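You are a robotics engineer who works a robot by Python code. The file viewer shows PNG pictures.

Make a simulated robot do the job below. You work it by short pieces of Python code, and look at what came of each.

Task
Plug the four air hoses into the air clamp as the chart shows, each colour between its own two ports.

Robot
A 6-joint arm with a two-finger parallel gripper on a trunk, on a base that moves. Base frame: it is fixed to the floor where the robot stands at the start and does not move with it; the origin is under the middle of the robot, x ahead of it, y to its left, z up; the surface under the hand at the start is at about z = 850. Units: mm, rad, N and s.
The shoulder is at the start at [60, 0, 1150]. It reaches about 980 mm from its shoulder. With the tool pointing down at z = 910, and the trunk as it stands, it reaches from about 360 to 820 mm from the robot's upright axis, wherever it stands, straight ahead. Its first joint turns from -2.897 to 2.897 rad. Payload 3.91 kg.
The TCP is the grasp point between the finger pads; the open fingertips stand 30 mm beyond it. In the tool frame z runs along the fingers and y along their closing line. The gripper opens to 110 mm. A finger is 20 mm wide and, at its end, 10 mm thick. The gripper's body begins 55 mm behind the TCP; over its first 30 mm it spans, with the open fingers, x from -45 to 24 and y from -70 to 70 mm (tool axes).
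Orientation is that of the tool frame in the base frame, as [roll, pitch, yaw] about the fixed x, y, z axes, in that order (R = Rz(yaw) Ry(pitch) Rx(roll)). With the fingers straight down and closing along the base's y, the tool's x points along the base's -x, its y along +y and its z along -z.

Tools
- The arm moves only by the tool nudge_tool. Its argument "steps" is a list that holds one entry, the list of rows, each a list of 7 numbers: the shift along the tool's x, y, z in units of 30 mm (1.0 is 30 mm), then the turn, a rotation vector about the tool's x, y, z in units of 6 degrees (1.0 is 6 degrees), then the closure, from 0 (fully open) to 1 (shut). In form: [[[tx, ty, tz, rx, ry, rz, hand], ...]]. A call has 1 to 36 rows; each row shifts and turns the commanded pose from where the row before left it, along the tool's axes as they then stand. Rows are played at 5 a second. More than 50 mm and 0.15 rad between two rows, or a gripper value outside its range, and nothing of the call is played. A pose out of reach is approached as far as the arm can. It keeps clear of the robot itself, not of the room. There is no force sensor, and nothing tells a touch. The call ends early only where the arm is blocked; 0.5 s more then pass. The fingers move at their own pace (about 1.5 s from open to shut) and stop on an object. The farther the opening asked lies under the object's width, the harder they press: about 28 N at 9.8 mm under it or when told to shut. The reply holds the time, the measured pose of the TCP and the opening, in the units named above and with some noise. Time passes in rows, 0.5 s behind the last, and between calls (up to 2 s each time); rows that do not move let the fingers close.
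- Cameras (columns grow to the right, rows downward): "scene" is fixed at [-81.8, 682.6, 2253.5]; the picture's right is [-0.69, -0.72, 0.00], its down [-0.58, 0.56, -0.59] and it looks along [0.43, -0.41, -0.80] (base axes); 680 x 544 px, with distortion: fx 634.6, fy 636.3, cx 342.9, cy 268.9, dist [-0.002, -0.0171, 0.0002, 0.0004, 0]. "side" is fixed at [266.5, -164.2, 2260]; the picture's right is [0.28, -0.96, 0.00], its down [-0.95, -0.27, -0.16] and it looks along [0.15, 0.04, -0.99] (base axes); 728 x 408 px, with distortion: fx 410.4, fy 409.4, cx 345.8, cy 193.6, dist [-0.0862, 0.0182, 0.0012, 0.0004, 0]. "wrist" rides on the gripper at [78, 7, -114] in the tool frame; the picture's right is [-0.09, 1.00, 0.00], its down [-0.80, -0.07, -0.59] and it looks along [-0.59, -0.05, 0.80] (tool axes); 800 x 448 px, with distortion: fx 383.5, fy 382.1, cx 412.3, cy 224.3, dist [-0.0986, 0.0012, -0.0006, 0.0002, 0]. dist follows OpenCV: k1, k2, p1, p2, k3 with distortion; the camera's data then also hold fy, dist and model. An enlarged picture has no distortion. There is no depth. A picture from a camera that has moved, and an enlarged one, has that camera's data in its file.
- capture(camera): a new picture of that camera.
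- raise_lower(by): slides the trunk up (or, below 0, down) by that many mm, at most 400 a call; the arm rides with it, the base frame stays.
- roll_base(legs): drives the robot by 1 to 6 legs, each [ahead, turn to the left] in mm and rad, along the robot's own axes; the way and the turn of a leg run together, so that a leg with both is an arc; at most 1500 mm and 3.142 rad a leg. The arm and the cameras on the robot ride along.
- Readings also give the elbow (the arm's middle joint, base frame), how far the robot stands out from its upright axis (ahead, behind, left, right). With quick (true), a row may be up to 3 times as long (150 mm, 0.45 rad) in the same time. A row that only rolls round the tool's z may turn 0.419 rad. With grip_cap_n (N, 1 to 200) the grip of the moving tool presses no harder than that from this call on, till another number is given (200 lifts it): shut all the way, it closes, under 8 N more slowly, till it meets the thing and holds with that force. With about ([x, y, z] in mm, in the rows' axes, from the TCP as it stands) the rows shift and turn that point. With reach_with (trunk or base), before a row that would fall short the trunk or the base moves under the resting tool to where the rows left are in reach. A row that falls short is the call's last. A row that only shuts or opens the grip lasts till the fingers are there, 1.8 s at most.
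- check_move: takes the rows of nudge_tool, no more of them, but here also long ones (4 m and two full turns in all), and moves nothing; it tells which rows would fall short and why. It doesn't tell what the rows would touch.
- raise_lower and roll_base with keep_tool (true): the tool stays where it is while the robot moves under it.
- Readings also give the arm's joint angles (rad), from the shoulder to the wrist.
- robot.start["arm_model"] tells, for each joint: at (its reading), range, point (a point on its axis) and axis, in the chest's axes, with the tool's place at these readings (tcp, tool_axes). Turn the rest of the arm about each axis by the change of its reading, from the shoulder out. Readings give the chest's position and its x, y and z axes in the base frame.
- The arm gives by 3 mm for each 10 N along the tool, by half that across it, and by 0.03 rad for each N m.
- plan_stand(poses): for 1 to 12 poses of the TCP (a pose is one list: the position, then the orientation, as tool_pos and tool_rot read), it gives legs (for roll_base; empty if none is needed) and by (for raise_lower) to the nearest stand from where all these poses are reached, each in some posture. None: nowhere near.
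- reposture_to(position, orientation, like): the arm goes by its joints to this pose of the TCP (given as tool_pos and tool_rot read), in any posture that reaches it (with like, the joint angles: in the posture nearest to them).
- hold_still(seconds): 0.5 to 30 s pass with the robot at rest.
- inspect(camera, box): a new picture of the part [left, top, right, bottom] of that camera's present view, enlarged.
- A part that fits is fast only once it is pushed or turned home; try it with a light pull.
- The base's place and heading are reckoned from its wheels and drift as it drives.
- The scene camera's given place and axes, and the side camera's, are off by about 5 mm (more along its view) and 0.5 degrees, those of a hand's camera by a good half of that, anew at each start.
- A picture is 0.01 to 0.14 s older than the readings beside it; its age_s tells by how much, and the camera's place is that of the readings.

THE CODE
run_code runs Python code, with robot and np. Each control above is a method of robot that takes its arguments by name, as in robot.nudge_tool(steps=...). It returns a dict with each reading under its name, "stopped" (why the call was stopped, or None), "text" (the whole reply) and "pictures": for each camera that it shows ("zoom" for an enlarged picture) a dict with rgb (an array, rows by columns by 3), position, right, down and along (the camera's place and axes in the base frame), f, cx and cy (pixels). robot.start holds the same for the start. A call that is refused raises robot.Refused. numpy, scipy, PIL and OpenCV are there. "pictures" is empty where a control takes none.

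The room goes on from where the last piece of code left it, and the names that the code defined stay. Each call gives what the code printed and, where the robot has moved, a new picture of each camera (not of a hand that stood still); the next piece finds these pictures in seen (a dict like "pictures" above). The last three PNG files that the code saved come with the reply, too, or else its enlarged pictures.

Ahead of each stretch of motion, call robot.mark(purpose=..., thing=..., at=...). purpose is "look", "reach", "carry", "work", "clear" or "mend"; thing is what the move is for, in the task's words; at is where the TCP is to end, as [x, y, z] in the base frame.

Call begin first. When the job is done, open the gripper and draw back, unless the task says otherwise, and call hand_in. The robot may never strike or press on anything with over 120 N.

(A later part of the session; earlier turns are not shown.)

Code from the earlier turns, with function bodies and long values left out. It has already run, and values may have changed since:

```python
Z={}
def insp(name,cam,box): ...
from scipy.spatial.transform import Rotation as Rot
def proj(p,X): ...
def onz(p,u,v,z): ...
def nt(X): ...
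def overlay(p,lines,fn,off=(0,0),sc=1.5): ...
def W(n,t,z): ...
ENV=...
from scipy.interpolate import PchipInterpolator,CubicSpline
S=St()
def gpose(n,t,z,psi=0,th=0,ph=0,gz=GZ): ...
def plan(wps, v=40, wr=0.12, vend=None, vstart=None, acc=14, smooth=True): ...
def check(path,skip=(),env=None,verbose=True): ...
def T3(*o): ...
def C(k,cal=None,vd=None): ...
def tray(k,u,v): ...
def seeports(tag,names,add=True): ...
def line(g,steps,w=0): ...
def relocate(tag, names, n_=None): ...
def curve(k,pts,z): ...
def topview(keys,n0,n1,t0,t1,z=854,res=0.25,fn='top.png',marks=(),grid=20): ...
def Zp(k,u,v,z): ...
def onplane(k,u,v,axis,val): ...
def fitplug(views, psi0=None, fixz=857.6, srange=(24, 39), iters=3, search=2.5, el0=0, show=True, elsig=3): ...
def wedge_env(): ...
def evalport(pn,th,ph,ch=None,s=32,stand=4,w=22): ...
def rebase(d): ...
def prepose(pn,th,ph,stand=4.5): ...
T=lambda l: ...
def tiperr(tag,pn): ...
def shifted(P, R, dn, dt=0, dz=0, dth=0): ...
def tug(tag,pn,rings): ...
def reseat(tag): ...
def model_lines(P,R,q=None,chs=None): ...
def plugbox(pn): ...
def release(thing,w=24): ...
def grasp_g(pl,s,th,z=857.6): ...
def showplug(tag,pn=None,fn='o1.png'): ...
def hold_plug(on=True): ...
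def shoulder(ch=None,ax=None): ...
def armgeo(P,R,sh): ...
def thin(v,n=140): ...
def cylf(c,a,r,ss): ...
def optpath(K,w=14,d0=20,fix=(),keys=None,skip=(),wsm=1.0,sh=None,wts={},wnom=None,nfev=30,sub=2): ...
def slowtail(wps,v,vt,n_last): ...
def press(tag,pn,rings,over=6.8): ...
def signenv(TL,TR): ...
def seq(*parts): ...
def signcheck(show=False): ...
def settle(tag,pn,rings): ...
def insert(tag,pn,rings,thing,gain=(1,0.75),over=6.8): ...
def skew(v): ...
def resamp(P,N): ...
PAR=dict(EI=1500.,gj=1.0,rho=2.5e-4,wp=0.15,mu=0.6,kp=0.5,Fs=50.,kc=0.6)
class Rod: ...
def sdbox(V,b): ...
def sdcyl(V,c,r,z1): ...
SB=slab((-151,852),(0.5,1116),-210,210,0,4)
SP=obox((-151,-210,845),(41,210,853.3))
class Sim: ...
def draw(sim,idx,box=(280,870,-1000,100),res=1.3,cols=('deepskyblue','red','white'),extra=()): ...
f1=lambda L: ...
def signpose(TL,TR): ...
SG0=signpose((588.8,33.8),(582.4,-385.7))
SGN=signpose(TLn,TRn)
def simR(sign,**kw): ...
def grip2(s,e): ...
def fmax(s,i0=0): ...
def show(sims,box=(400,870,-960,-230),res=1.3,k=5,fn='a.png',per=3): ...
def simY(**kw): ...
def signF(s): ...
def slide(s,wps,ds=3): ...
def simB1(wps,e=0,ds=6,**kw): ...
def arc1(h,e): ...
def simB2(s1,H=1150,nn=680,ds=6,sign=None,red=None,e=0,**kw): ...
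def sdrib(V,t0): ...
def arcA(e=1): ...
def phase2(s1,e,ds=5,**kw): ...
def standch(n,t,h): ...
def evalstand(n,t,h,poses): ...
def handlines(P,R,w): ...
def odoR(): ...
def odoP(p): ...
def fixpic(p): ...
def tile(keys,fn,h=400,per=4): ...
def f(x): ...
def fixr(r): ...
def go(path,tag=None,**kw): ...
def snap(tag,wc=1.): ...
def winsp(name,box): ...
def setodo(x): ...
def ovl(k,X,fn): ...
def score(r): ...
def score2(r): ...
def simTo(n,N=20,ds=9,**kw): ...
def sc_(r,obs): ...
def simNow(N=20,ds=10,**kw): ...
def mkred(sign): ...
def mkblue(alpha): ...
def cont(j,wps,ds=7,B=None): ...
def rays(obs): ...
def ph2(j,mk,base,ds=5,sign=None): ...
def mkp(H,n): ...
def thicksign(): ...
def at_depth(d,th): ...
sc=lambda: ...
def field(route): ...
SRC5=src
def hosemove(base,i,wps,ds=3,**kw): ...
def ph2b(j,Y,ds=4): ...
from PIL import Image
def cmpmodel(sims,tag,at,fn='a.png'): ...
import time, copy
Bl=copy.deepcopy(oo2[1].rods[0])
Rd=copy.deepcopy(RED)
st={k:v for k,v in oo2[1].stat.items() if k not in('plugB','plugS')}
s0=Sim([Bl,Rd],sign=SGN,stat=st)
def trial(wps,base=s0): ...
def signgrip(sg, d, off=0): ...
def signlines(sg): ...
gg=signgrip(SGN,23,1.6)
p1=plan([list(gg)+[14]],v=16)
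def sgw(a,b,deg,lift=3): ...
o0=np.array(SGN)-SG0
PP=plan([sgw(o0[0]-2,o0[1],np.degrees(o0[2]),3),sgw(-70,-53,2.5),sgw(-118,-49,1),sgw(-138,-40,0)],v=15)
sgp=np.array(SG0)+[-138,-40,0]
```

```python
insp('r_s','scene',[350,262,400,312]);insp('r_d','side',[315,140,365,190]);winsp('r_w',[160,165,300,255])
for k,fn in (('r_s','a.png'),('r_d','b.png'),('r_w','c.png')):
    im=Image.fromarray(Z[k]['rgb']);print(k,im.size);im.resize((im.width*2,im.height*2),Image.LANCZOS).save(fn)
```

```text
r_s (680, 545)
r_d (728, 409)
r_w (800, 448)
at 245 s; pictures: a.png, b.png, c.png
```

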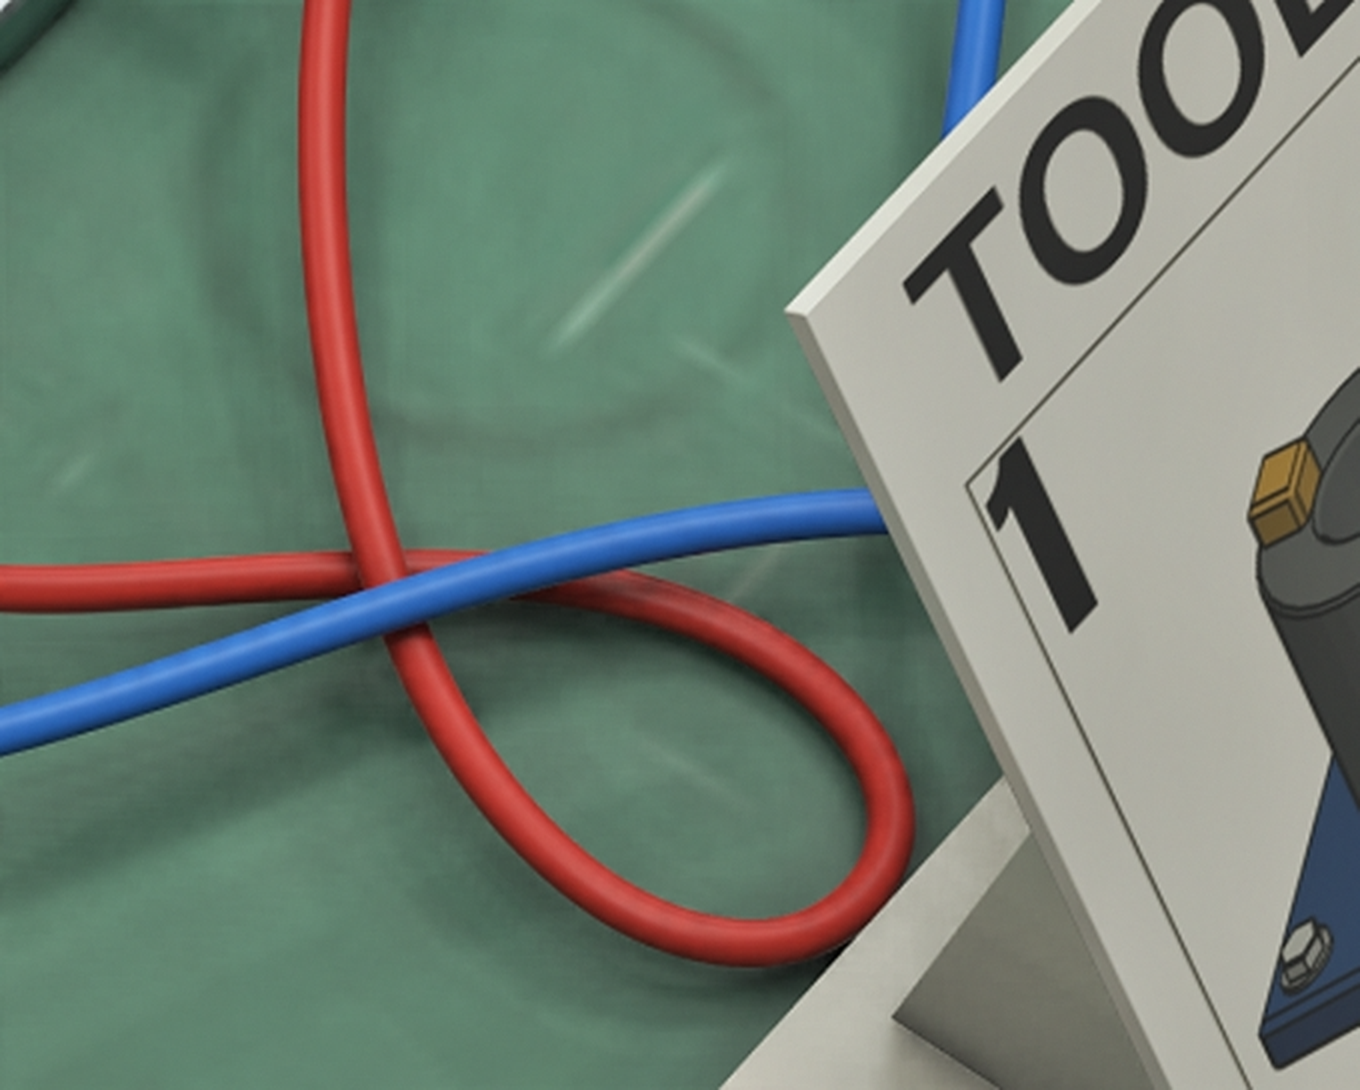

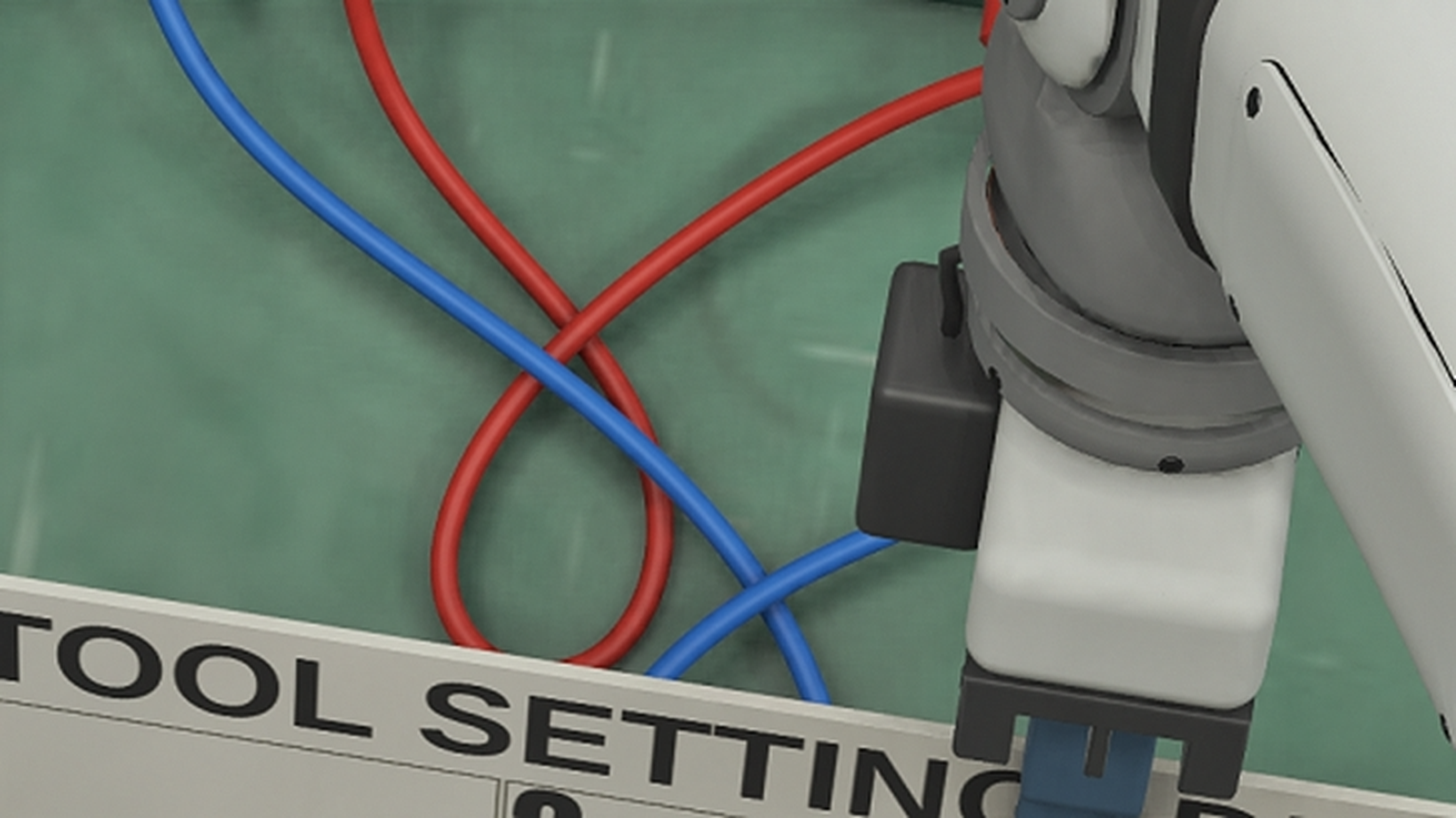

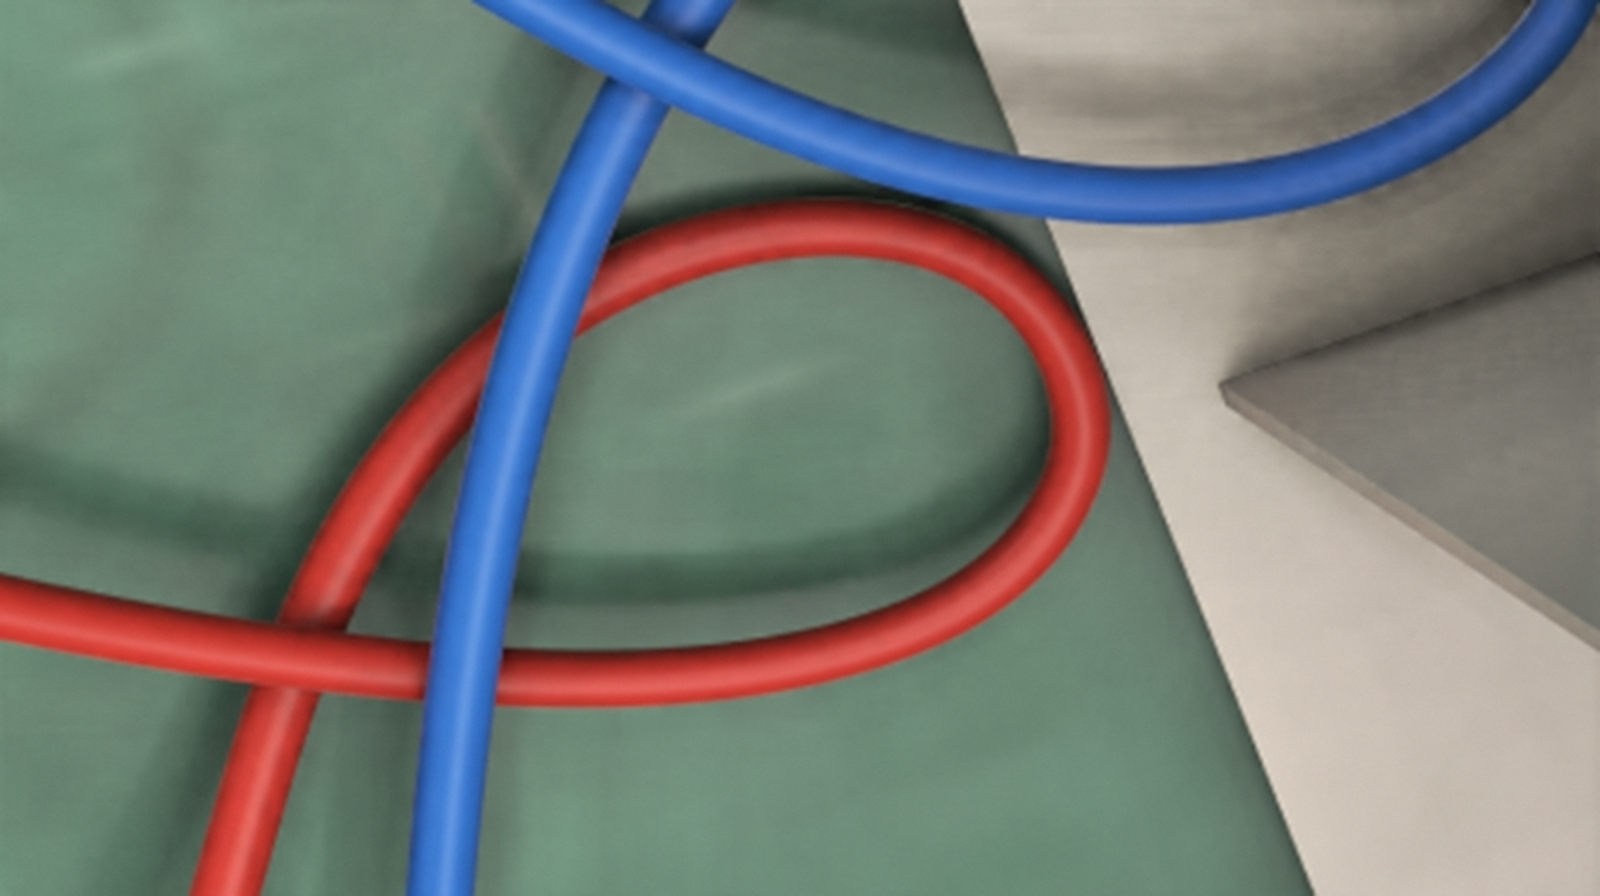

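```python
from scipy.interpolate import splprep,splev
def crv(p):
    tck,_=splprep((np.array(p,float).T-0.5)/2,s=0);return np.array(splev(np.linspace(0,1,800),tck)).T
wp_=[(235,860),(300,650),(345,550),(420,430),(520,335),(640,262),(830,228),(960,255),(1050,330),(1080,430),(1050,530),(950,612),(800,663),(600,680),(300,655),(20,608)]
cs=crv([(0,588),(350,570),(600,590),(740,635),(840,715),(890,810),(870,885),(820,928),(750,944),(660,925),(550,855),(450,725),(390,600),(345,400),(322,150)])
cd=crv([(360,5),(410,135),(500,245),(590,340),(645,440),(660,530),(640,615),(590,668),(530,675),(470,640),(443,565),(470,465),(530,380),(585,325),(720,220),(880,115)])
for u,v in wp_:
    zs=np.arange(848,905,0.25);Xs=np.array([onz(C('r_w'),(u-.5)/2,(v-.5)/2,z) for z in zs]);out=[]
    for k,cv_ in(('r_s',cs),('r_d',cd)):
        uv=proj(C(k),Xs);out.append(np.linalg.norm(uv[:,None]-cv_[None],axis=2).min(1))
    j=np.argmin(out[0]**2+out[1]**2);print((u,v),nt(Xs[j]).round(1),round(out[0][j],1),round(out[1][j],1),'| scene-only z',zs[out[0].argmin()],'side-only',zs[out[1].argmin()])
print('rib foot',T3(('r_w',1222/2,388/2),('r_s',893/2,1016/2)))
insp('r_c','scene',[345,312,385,344]);winsp('r_wc',[260,225,340,275]);tile(['r_c','r_wc'],'a.png',per=2)
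```

```text
(235, 860) [582.8 -83.1 865.5] 0.2 0.2 | scene-only z 865.5 side-only 865.5
(300, 650) [569.5 -99.4 860. ] 0.1 0.7 | scene-only z 860.0 side-only 860.75
(345, 550) [ 562.  -106.9  858. ] 1.2 2.9 | scene-only z 857.75 side-only 861.25
(420, 430) [ 551.5 -115.2  855.5] 0.9 1.8 | scene-only z 855.25 side-only 857.25
(520, 335) [ 539.9 -120.8  854.5] 0.7 0.7 | scene-only z 854.5 side-only 855.25
(640, 262) [ 527.5 -123.6  853.2] 0.4 0.1 | scene-only z 853.25 side-only 853.25
(830, 228) [ 510.4 -120.7  853. ] 0.4 1.3 | scene-only z 853.0 side-only 854.75
(960, 255) [ 500.2 -113.6  853.2] 0.1 1.8 | scene-only z 853.25 side-only 858.25
(1050, 330) [ 495.  -104.4  857.5] 1.0 0.8 | scene-only z 858.25 side-only 880.5
(1080, 430) [496.2 -92.1 857.2] 0.3 1.6 | scene-only z 857.25 side-only 859.0
(1050, 530) [502.9 -83.1 859.2] 0.7 2.4 | scene-only z 859.0 side-only 861.25
(950, 612) [515.2 -78.7 860.5] 0.2 0.9 | scene-only z 860.5 side-only 861.25
(800, 663) [530.2 -79.7 861.5] 0.7 0.5 | scene-only z 892.5 side-only 861.25
(600, 680) [547.3 -86.4 862.5] 0.3 1.0 | scene-only z 862.5 side-only 861.25
(300, 655) [ 569.1 -100.6  863.2] 0.4 0.7 | scene-only z 860.25 side-only 864.25
(20, 608) [ 585.9 -116.3  866.5] 0.3 1.0 | scene-only z 866.5 side-only 865.25
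rib foot (array([481.7, -89.4, 854.7]), array([0.6, 0.6]))
a.png cell 800 545
at 245 s; pictures: a.png
```

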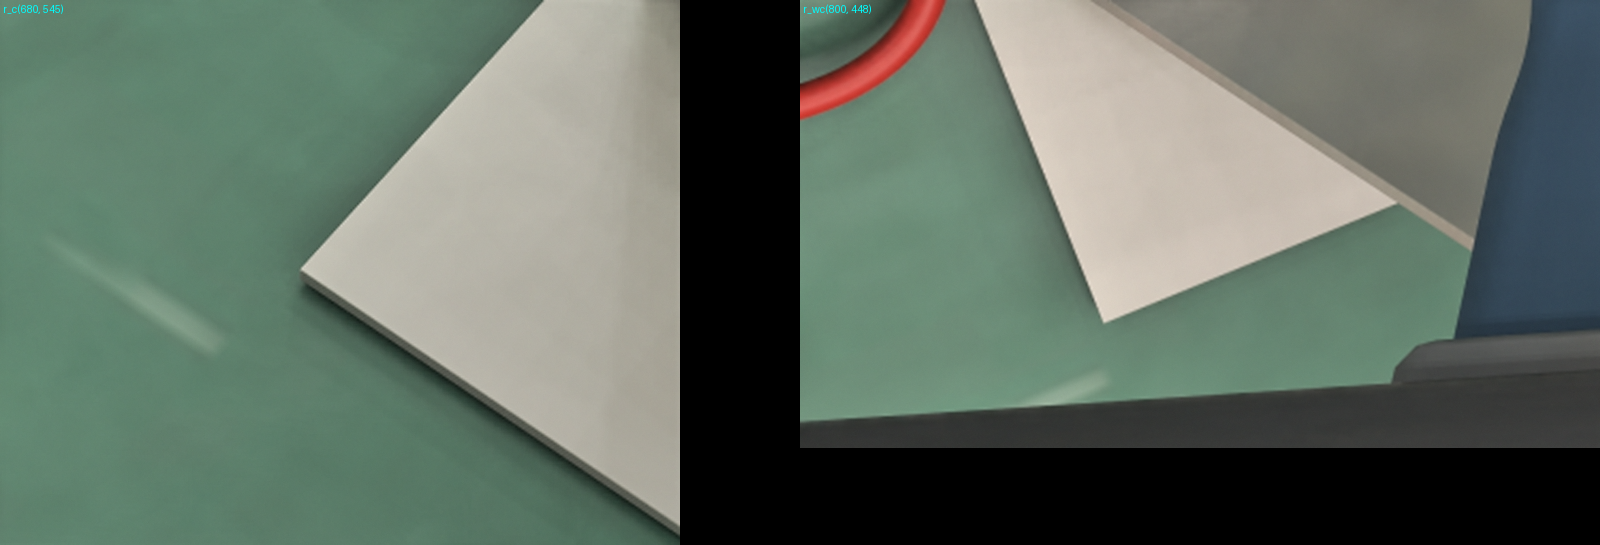

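```python
print('black',[Zp('m2',u,v,z).round() for u,v,z in((50,272,854),(27,218,858),(75,155,875),(100,127,888))])
print('blue',[Zp('r_d',u/2,v/2,z).round() for u,v,z in((170,10,888),(250,135,885),(400,270,878),(545,370,870))])
PP=plan([sgw(-138,-36,0,0.6),sgw(-136,-15,-3,0.6),sgw(-128,3,-5,0.6),sgw(-114,8,-5,0.6)],v=9)
print(len(PP));go(PP)
snap('sg3');winsp('r_w',[150,110,370,270]);insp('r_s','scene',[340,262,400,322])
for k,fn in (('r_s','a.png'),('r_w','c.png')):
    im=Image.fromarray(Z[k]['rgb']);im.resize((im.width*2,im.height*2),Image.LANCZOS).save(fn)
```

```text
black [array([473.,  91., 854.]), array([524., 124., 858.]), array([594.,  83., 875.]), array([623.,  60., 888.])]
blue [array([619.,  -6., 888.]), array([596., -27., 885.]), array([573., -62., 878.]), array([558., -95., 870.])]
8
t 246.7 cmd [ 461.6 -166.9 1094.9   84.1    0.   -29.9] meas [ 462.4 -165.7 1094.9   84.1   -0.1  -29.8] w 2.9 chest [  98.7 -420.7 1149.2] q [-40.  28.   0.  98.  17.  80. -62.]
cam-derived [ 463.4 -165.5 1096.3   84.2   -0.2  -29.8] fused [ 462.5 -166.1 1095.4   84.1   -0.1  -29.8]
at 247 s; pictures: scene, wrist, side, a.png, c.png
```

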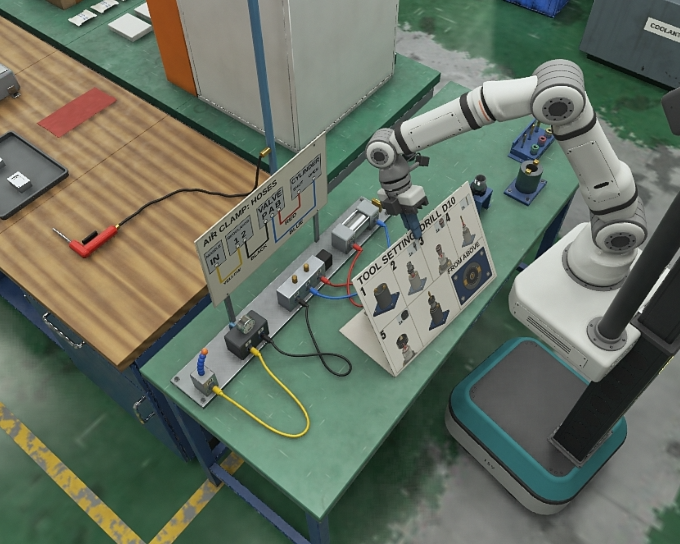

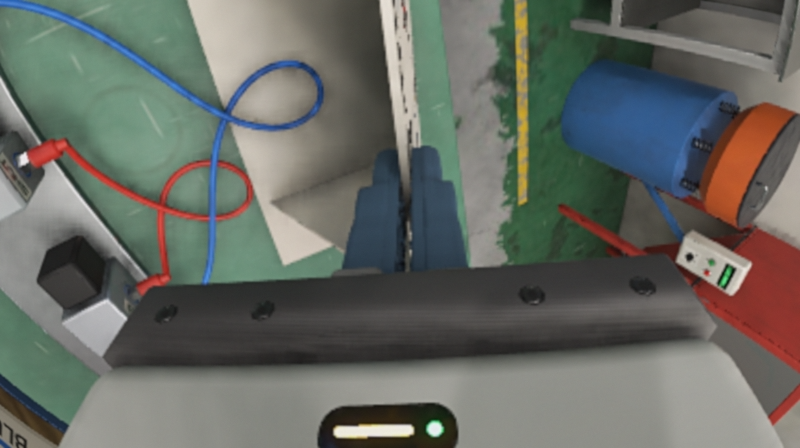

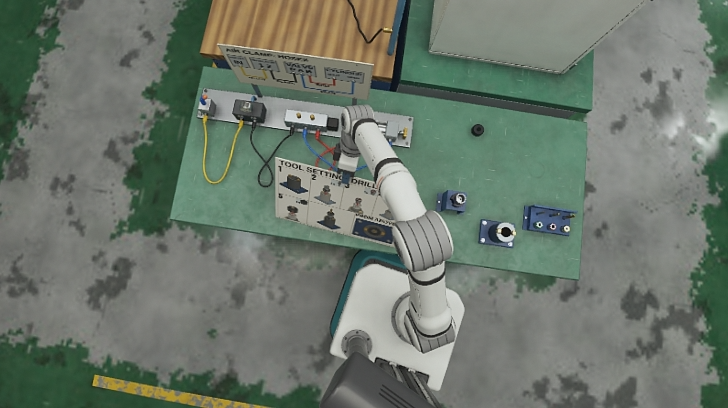

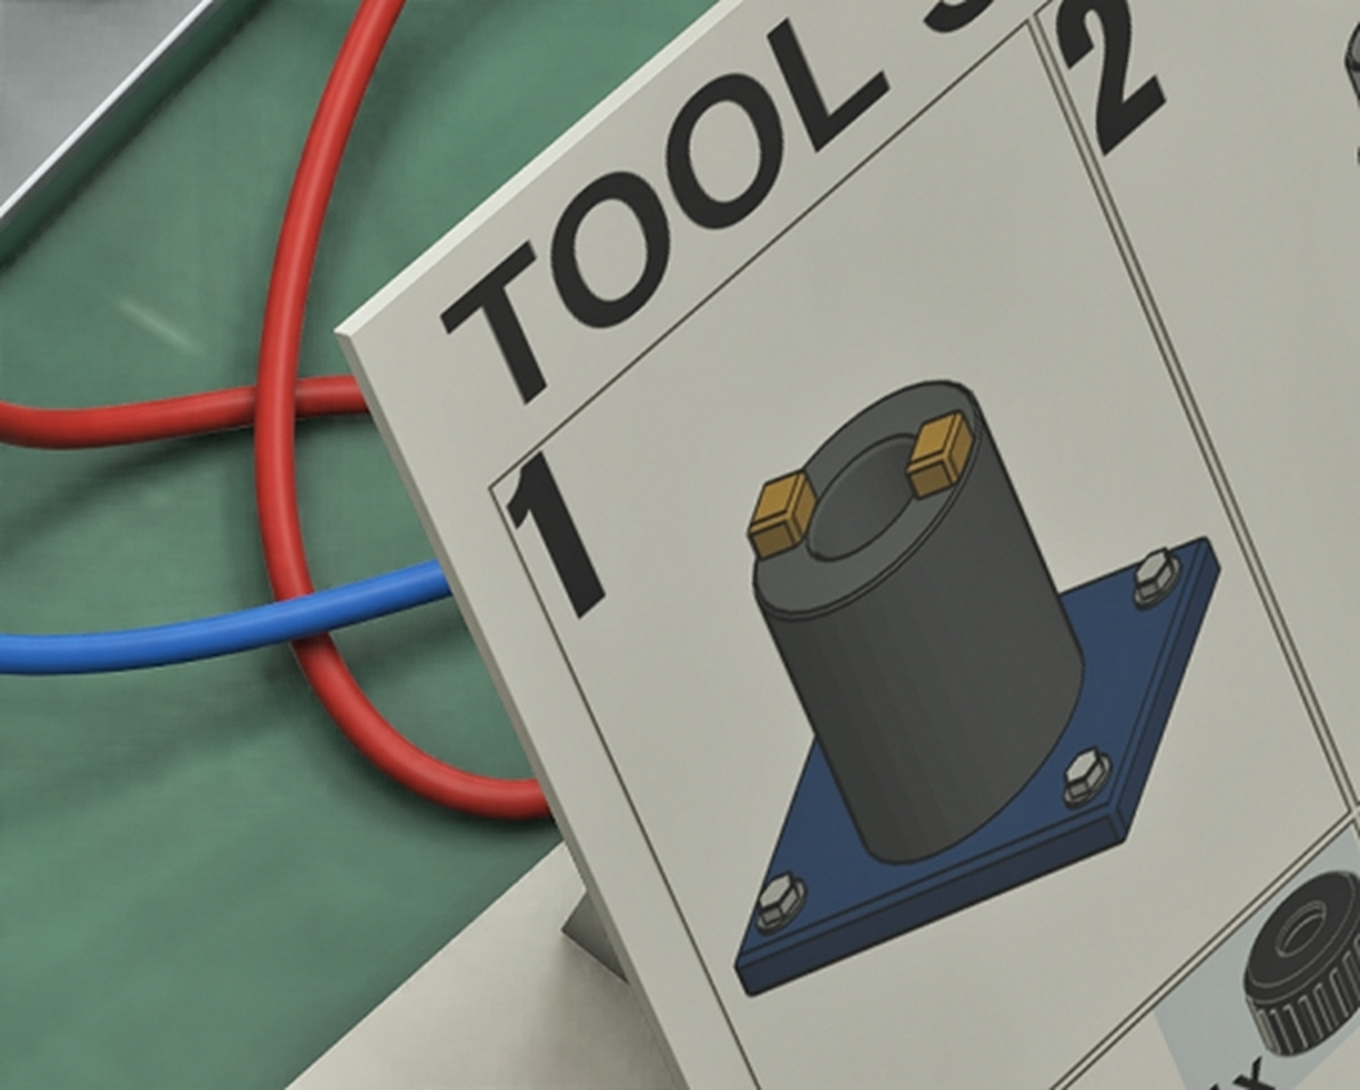

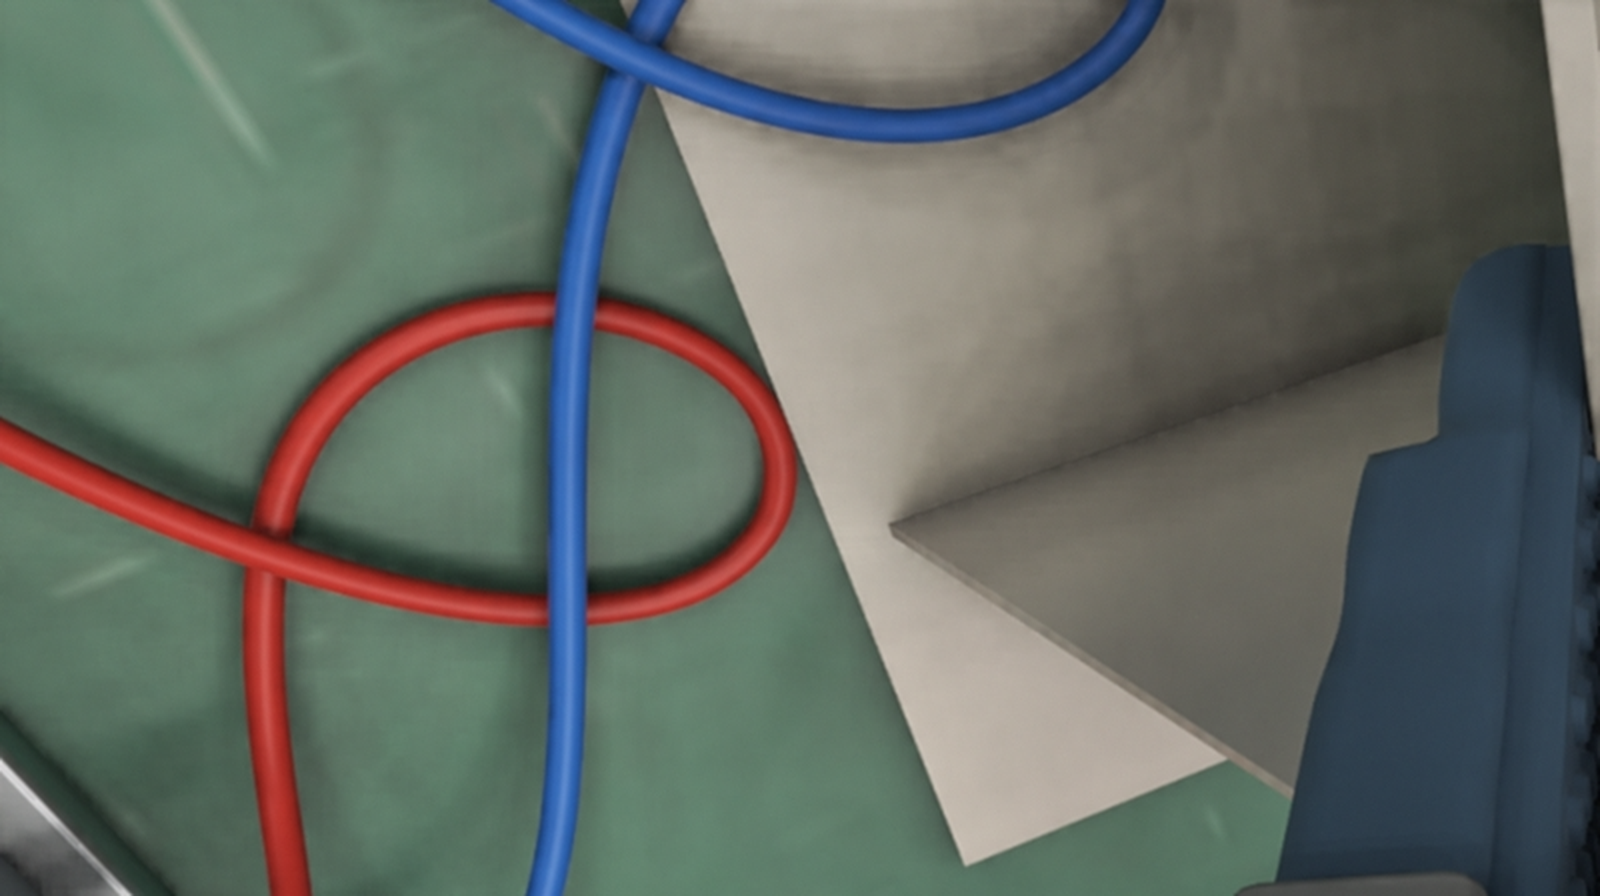

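```python
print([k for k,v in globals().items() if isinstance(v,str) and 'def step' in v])
for k,v in list(globals().items()):
    if isinstance(v,str) and 'def step' in v: src_=v
print(src_ if 'src_' in globals() else None)
insp('r_c','scene',[325,308,365,340]);insp('r_d','side',[300,130,350,180])
for k,fn in (('r_c','a.png'),('r_d','c.png')):
    im=Image.fromarray(Z[k]['rgb']);im.resize((im.width*2,im.height*2),Image.LANCZOS).save(fn)
print('rib foot',T3(('r_w',891/2,524/2),('r_s',563/2,929/2)))
print(S.last['text'][:1500])
```

```text
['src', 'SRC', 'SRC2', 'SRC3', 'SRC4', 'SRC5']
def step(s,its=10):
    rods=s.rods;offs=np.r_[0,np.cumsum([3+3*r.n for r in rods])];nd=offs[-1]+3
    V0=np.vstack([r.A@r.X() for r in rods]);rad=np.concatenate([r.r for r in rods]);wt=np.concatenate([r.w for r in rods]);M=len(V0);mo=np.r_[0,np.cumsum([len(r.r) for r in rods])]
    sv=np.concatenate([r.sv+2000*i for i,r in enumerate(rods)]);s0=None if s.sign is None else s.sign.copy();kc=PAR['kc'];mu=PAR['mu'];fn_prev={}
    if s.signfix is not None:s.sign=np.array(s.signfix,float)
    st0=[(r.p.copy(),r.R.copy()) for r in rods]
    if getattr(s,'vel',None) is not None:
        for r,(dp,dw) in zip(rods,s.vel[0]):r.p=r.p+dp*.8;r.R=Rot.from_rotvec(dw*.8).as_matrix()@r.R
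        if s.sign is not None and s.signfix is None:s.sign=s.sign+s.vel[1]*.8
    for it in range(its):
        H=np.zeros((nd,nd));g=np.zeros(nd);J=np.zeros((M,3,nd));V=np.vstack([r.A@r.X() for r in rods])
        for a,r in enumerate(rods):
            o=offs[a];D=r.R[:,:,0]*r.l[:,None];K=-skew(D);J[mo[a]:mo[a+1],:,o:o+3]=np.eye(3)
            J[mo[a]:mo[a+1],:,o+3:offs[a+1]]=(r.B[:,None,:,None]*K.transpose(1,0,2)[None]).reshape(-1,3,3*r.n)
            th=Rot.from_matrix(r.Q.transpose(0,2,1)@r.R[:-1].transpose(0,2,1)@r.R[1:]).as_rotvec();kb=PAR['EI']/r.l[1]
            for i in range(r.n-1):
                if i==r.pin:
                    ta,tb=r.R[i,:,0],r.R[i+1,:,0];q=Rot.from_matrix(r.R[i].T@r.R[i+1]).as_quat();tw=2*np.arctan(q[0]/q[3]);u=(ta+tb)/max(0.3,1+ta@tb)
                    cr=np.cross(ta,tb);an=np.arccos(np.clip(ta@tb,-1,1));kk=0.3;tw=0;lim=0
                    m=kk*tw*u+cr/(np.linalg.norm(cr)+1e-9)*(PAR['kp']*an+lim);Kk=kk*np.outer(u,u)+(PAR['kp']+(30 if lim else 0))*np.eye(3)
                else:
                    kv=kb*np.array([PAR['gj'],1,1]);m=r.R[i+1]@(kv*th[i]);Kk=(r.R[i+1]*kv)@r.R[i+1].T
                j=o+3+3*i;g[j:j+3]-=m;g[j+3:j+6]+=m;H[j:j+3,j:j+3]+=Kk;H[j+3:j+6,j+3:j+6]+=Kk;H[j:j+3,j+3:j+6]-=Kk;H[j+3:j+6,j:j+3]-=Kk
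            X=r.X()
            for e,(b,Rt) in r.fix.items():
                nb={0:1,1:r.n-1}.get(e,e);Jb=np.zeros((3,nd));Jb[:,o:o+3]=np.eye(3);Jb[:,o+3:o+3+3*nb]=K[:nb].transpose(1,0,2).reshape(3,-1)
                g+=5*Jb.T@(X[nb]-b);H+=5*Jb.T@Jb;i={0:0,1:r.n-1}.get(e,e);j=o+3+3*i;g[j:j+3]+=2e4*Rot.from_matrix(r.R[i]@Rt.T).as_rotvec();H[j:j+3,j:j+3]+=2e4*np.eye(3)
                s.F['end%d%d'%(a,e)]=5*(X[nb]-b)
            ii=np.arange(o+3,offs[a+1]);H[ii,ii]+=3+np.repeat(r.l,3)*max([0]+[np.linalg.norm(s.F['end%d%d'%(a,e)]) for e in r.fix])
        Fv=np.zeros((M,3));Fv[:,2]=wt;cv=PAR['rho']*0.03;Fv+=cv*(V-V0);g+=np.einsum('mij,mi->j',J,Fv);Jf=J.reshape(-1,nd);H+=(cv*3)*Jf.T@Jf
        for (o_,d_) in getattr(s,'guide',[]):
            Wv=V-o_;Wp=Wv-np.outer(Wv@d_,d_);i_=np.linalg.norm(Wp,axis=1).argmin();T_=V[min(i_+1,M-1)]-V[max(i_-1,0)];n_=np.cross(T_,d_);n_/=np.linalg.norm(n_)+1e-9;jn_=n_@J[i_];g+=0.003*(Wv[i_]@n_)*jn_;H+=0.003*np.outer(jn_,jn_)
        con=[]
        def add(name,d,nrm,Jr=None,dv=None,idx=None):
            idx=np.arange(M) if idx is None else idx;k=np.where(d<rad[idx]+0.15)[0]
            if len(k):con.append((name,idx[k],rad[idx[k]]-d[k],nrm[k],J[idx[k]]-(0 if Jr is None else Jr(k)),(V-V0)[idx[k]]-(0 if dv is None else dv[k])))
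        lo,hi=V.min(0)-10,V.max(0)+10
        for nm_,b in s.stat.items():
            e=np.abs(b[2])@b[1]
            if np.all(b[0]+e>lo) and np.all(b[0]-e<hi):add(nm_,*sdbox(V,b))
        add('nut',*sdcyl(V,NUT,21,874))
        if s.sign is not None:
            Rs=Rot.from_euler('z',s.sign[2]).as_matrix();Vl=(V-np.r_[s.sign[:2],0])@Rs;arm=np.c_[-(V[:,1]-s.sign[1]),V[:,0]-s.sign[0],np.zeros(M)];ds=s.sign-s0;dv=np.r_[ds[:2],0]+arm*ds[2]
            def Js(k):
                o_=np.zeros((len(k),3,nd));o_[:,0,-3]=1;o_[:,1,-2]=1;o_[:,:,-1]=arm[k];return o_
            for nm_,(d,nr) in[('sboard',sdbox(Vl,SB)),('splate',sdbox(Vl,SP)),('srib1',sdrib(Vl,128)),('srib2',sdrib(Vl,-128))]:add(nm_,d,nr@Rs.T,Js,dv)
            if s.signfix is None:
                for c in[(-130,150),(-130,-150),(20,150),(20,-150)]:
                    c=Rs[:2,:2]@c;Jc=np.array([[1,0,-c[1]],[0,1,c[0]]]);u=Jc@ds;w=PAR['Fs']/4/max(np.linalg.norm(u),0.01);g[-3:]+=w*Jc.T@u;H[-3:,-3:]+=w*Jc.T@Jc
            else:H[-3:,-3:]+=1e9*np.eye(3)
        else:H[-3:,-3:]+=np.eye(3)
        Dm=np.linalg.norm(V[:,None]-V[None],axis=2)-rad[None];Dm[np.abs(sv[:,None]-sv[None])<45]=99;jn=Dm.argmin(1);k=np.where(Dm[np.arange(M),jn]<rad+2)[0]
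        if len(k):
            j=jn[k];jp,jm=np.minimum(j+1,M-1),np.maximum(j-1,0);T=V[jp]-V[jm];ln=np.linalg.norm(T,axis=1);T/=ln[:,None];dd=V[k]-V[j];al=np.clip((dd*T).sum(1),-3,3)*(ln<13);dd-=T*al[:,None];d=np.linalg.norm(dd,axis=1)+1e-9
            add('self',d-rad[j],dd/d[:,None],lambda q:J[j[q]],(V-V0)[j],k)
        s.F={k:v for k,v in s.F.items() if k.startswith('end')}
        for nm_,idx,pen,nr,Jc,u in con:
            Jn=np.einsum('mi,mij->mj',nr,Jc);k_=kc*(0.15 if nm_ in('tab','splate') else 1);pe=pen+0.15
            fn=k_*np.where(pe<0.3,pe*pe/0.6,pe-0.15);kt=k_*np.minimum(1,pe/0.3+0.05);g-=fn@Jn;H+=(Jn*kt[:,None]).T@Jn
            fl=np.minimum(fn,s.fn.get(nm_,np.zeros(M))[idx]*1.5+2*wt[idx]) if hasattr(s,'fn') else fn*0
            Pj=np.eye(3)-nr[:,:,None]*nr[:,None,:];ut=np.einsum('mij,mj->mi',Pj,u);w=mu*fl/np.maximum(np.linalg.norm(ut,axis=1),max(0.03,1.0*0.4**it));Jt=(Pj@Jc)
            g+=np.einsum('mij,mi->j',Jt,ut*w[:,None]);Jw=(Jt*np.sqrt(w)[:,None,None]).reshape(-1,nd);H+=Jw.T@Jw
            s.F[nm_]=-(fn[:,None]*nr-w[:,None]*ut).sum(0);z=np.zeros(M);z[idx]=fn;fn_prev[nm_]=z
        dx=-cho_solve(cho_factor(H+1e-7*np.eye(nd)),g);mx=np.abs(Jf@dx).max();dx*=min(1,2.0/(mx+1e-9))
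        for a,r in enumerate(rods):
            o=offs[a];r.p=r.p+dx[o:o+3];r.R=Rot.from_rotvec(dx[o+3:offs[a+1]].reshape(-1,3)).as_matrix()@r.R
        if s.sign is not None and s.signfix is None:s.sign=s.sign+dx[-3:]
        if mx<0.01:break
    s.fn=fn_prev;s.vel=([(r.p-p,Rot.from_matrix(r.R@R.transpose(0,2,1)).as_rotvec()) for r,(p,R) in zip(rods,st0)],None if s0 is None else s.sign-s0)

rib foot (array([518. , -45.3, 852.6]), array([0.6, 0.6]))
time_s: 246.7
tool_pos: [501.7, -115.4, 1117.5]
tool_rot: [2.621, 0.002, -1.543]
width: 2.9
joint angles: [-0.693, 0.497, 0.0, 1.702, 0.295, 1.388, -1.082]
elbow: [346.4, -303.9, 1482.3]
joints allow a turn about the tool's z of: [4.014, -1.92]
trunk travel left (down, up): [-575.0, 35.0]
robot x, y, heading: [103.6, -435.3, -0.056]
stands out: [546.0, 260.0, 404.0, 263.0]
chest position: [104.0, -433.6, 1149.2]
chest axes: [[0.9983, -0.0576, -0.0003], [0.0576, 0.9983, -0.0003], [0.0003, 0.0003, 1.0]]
at 247 s; pictures: a.png, c.png
```

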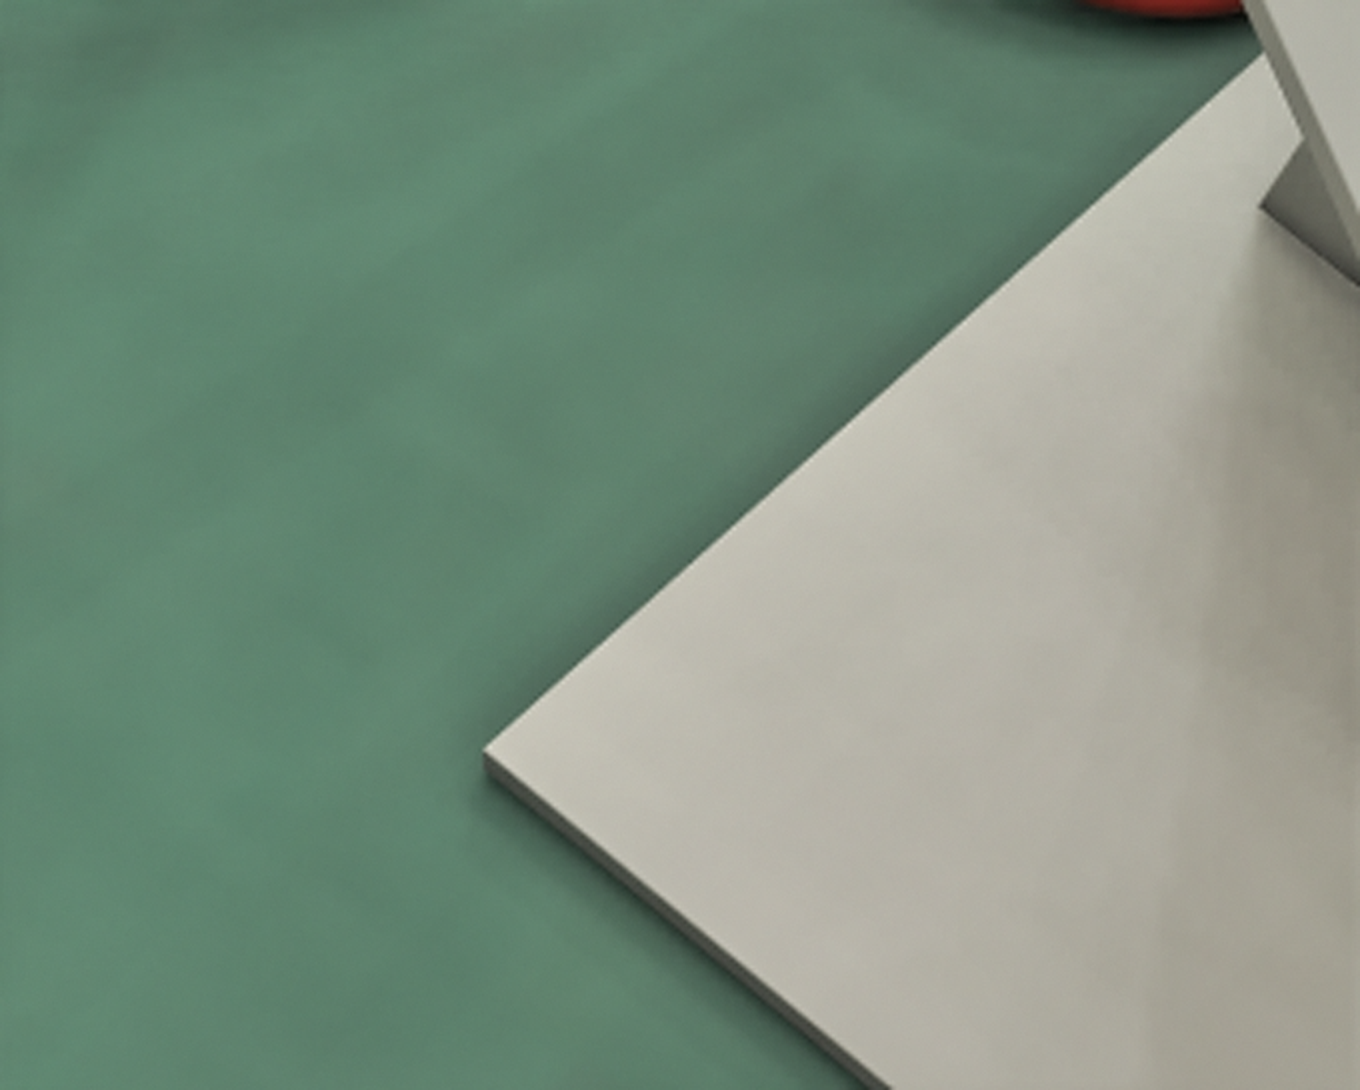

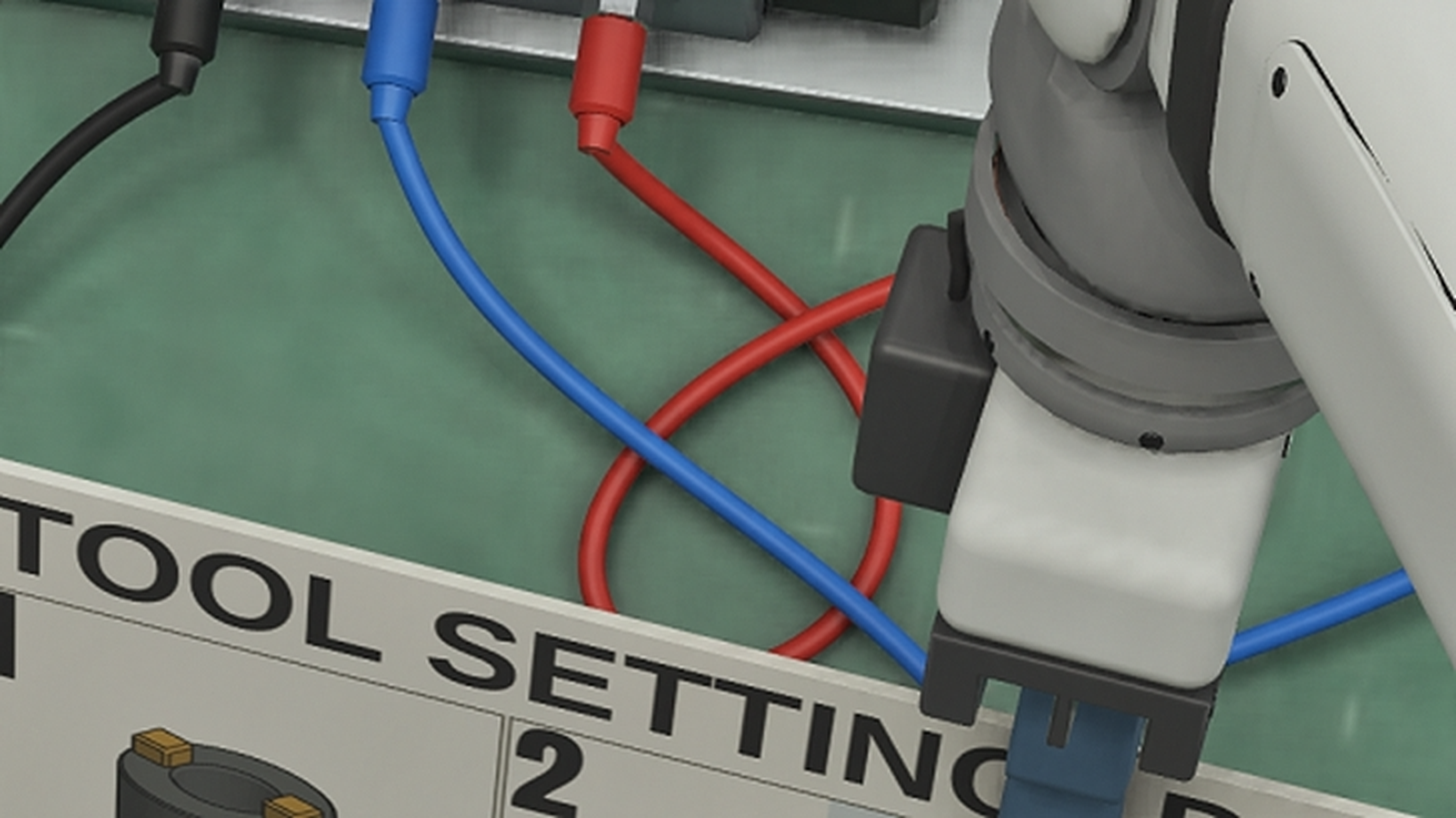

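```python
print([ (k,'pin' in globals()[k], len(globals()[k])) for k in ['src', 'SRC', 'SRC2', 'SRC3', 'SRC4', 'SRC5']])
print(SP,SB,st['tab'],st['rail'],getattr(Rod,'pin',None),Bl.pin,Rd.n,Rd.l.round(1))
import types
cur=[k for k in ['src', 'SRC', 'SRC2', 'SRC3', 'SRC4', 'SRC5'] if (lambda ns:(exec(globals()[k],dict(globals()),ns),ns['step'].__code__.co_code==Sim.step.__code__.co_code and ns['step'].__code__.co_consts[:3]==Sim.step.__code__.co_consts[:3])[1])({})]
print(cur)
print(np.degrees(Rot.from_matrix(Rd.Q).as_rotvec()[:,2]).round(0))
rr=robot.capture(camera='side');Z['sdall']=rr['pictures']['side']
for z in (950,1000,1040):print(z,[Zp('sdall',u,v,z).round() for u,v in((366,264),(400,270),(463,295))])
rr=robot.capture(camera='scene');Z['scall']=rr['pictures']['scene']
print(T3(('sdall',364,266),('scall',517,277)))
```

```text
[('src', True, 6055), ('SRC', False, 5820), ('SRC2', False, 5925), ('SRC3', True, 5793), ('SRC4', True, 6051), ('SRC5', True, 6055)]
(array([-55. ,   0. , 849.1]), array([ 96. , 210. ,   4.1]), array([[1., 0., 0.],
       [0., 1., 0.],
       [0., 0., 1.]])) (array([-73.5,   0. , 983. ]), array([152.2, 210. ,   2. ]), array([[ 0.5,  0. ,  0.9],
       [ 0. ,  1. ,  0. ],
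       [ 0.9,  0. , -0.5]])) (array([ 569.5, -290. ,  775.2]), array([286.5, 715. ,  75.2]), array([[1., 0., 0.],
       [0., 1., 0.],
       [0., 0., 1.]])) (array([711. ,  15. , 855.5]), array([ 57. , 385. ,   5.5]), array([[1., 0., 0.],
       [0., 1., 0.],
       [0., 0., 1.]])) 0 0 22 [50.  18.9 18.9 18.9 18.9 18.9 18.9 18.9 18.8 18.7 18.4 18.5 18.8 18.9 18.9 18.9 18.9 18.9 18.9 18.9 18.9 50. ]
['src', 'SRC5']
[-19.  13.  10.   7.   3.  -1.  -6. -12. -22. -37. -49. -31. -17.  -8.  -5.  -5.  -7.  -6.  -5.  -4.  21.]
950 [array([ 234., -266.,  950.]), array([ 231., -374.,  950.]), array([ 182., -581.,  950.])]
1000 [array([ 235., -263., 1000.]), array([ 232., -367., 1000.]), array([ 184., -566., 1000.])]
1040 [array([ 235., -261., 1040.]), array([ 232., -362., 1040.]), array([ 186., -554., 1040.])]
(array([ 227.6, -256.7, 1030.9]), array([0.6, 0.6]))
at 247 s; pictures: none, as the robot has not moved
```

```python
SRC6=SRC5.replace("k_=kc*(0.15 if nm_ in('tab','splate') else 1)","k_=kc*(0.5 if nm_=='tab' else 2 if nm_=='splate' else 1)")
ns={};exec(SRC6,globals(),ns);Sim.step=ns['step']
SP=(np.array([-55,0,846.6]),np.array([96,210,6.6]),np.eye(3));st['tab']=(np.array([569.5,-290,775.1]),np.array([286.5,715,75.1]),np.eye(3))
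MF=np.array([[582.8,-83.1,865.5],[569.5,-99.4,860],[562,-106.9,858],[551.5,-115.2,855.5],[539.9,-120.8,854.5],[527.5,-123.6,853.2],[510.4,-120.7,853],[500.2,-113.6,853.2],[495,-104.4,854.8],[496.2,-92.1,856.6],[502.9,-83.1,859.2],[515.2,-78.7,860.5],[530.2,-79.7,861.5],[547.3,-86.4,862.5],[569.1,-100.6,864],[585.9,-116.3,866.5]])
def densify(X,m=6):return np.vstack([X[i]+(X[i+1]-X[i])*np.linspace(0,1,m,endpoint=False)[:,None] for i in range(len(X)-1)])
t0=time.time();free={}
for EI in(250,400,600,850):
    PAR['EI']=EI;r_=copy.deepcopy(s0.rods[1]);s=Sim([r_],sign=None,stat=st);PAR['mu']=0.2;s.settle(40);PAR['mu']=0.8;s.settle(5);X=r_.X();free[EI]=s
    d=np.linalg.norm(MF[:,None]-densify(X)[None],axis=2).min(1);print(EI,d.mean().round(1),np.round(X[3:-3]).astype(int).tolist(),round(time.time()-t0))
```

```text
250 9.7 [[594, -49, 884], [580, -61, 878], [570, -76, 873], [561, -92, 868], [552, -107, 863], [539, -121, 859], [523, -129, 855], [504, -128, 853], [494, -112, 854], [503, -96, 858], [520, -91, 863], [538, -94, 867], [555, -101, 871], [571, -111, 875], [586, -123, 878], [598, -136, 881], [610, -151, 885]] 16
400 10.9 [[593, -49, 886], [580, -61, 881], [570, -76, 876], [561, -92, 871], [551, -108, 866], [539, -121, 861], [522, -129, 856], [504, -127, 853], [494, -112, 854], [503, -96, 859], [520, -91, 865], [538, -94, 870], [555, -101, 874], [570, -111, 878], [585, -123, 881], [598, -136, 884], [609, -151, 887]] 36
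600 11.3 [[593, -49, 886], [580, -61, 882], [569, -76, 877], [560, -92, 873], [550, -107, 868], [538, -120, 862], [521, -128, 857], [503, -125, 853], [494, -110, 854], [503, -95, 860], [520, -90, 866], [538, -94, 872], [554, -101, 876], [570, -111, 880], [584, -123, 883], [597, -136, 886], [609, -151, 888]] 43
850 20.5 [[592, -46, 888], [577, -56, 883], [565, -69, 878], [554, -83, 871], [543, -96, 863], [529, -108, 856], [513, -116, 853], [494, -117, 856], [483, -112, 869], [490, -106, 886], [505, -105, 896], [523, -109, 902], [540, -116, 905], [557, -125, 906], [573, -134, 906], [588, -146, 904], [603, -158, 901]] 50
at 247 s; pictures: none, as the robot has not moved
```

```python
t0=time.time();PAR['EI']=400;PAR['mu']=0.9
def sp(a,b,deg):return np.array(SG0)+[a,b,np.radians(deg)]
def rslide(s,wps,ds=2.0):
    s=copy.deepcopy(s);s.log=[];s.rec();X=np.array([s.sign]+[sp(*w) for w in wps]);d=np.linalg.norm(np.diff(X*[1,1,150],axis=0),axis=1)+1e-3;c=np.r_[0,np.cumsum(d)];f=PchipInterpolator(c,X)
    for u in np.linspace(0,c[-1],int(c[-1]/ds)+2):s.signfix=f(u);s.step();s.rec()
    s.vel=None;s.settle(4);s.rec();return s
def tipinfo(s,every=6):
    for l in s.log[::every]+[s.log[-1]]:
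        X=densify(l[0][-1]);sg=l[1];Rs=Rot.from_euler('z',sg[2]).as_matrix();Xl=(X-np.r_[sg[:2],0])@Rs;j=Xl[:,0].argmin()
        print((sg-SG0)[:2].round(),round(np.degrees(sg[2]-SG0[2])),'tip',X[j].round(1),'edge gap',round(Xl[j,0]-41,1),'rib gap',round(128-Xl[Xl[:,0]<70,1].max(),0) if (Xl[:,0]<70).any() else None,'zmax',X[30:-50,2].max().round(),'F',np.round(sum([v for k,v in l[2].items() if k in('splate','srib1')],np.zeros(3)),2).tolist())
b=copy.deepcopy(free[400]);b.sign=sp(-140,-45,0);b.signfix=b.sign.copy();b.vel=None
s1=rslide(b,[(-138,-41,0),(-136,-20,-3),(-128,-2,-5),(-114,3,-5)]);tipinfo(s1);print(time.time()-t0)
```

```text
[-140.  -45.] 0 tip [ 494.1 -111.8  853.7] edge gap 5.8 rib gap -2.0 zmax 876.0 F [0.0, 0.0, 0.0]
[-137.  -36.] 0 tip [ 494.1 -111.7  853.7] edge gap 2.7 rib gap 6.0 zmax 876.0 F [0.0, 0.0, 0.0]
[-137.  -25.] -2 tip [ 496.9 -105.9  853.8] edge gap 1.8 rib gap 10.0 zmax 876.0 F [-0.1, -0.06, -0.02]
[-135.  -14.] -4 tip [501.9 -96.2 853.8] edge gap 2.1 rib gap 13.0 zmax 875.0 F [-0.2, -0.09, -0.02]
[-129.   -4.] -5 tip [509.4 -86.7 853.8] edge gap 2.5 rib gap 15.0 zmax 877.0 F [-0.28, -0.09, -0.02]
[-121.    2.] -5 tip [518.7 -81.6 853.9] edge gap 2.8 rib gap 19.0 zmax 891.0 F [-0.35, -0.07, -0.03]
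[-114.    3.] -5 tip [525.2 -80.4 854.1] edge gap 2.8 rib gap 20.0 zmax 897.0 F [-0.3, -0.02, -0.0]
19.722500324249268
at 247 s; pictures: none, as the robot has not moved
```

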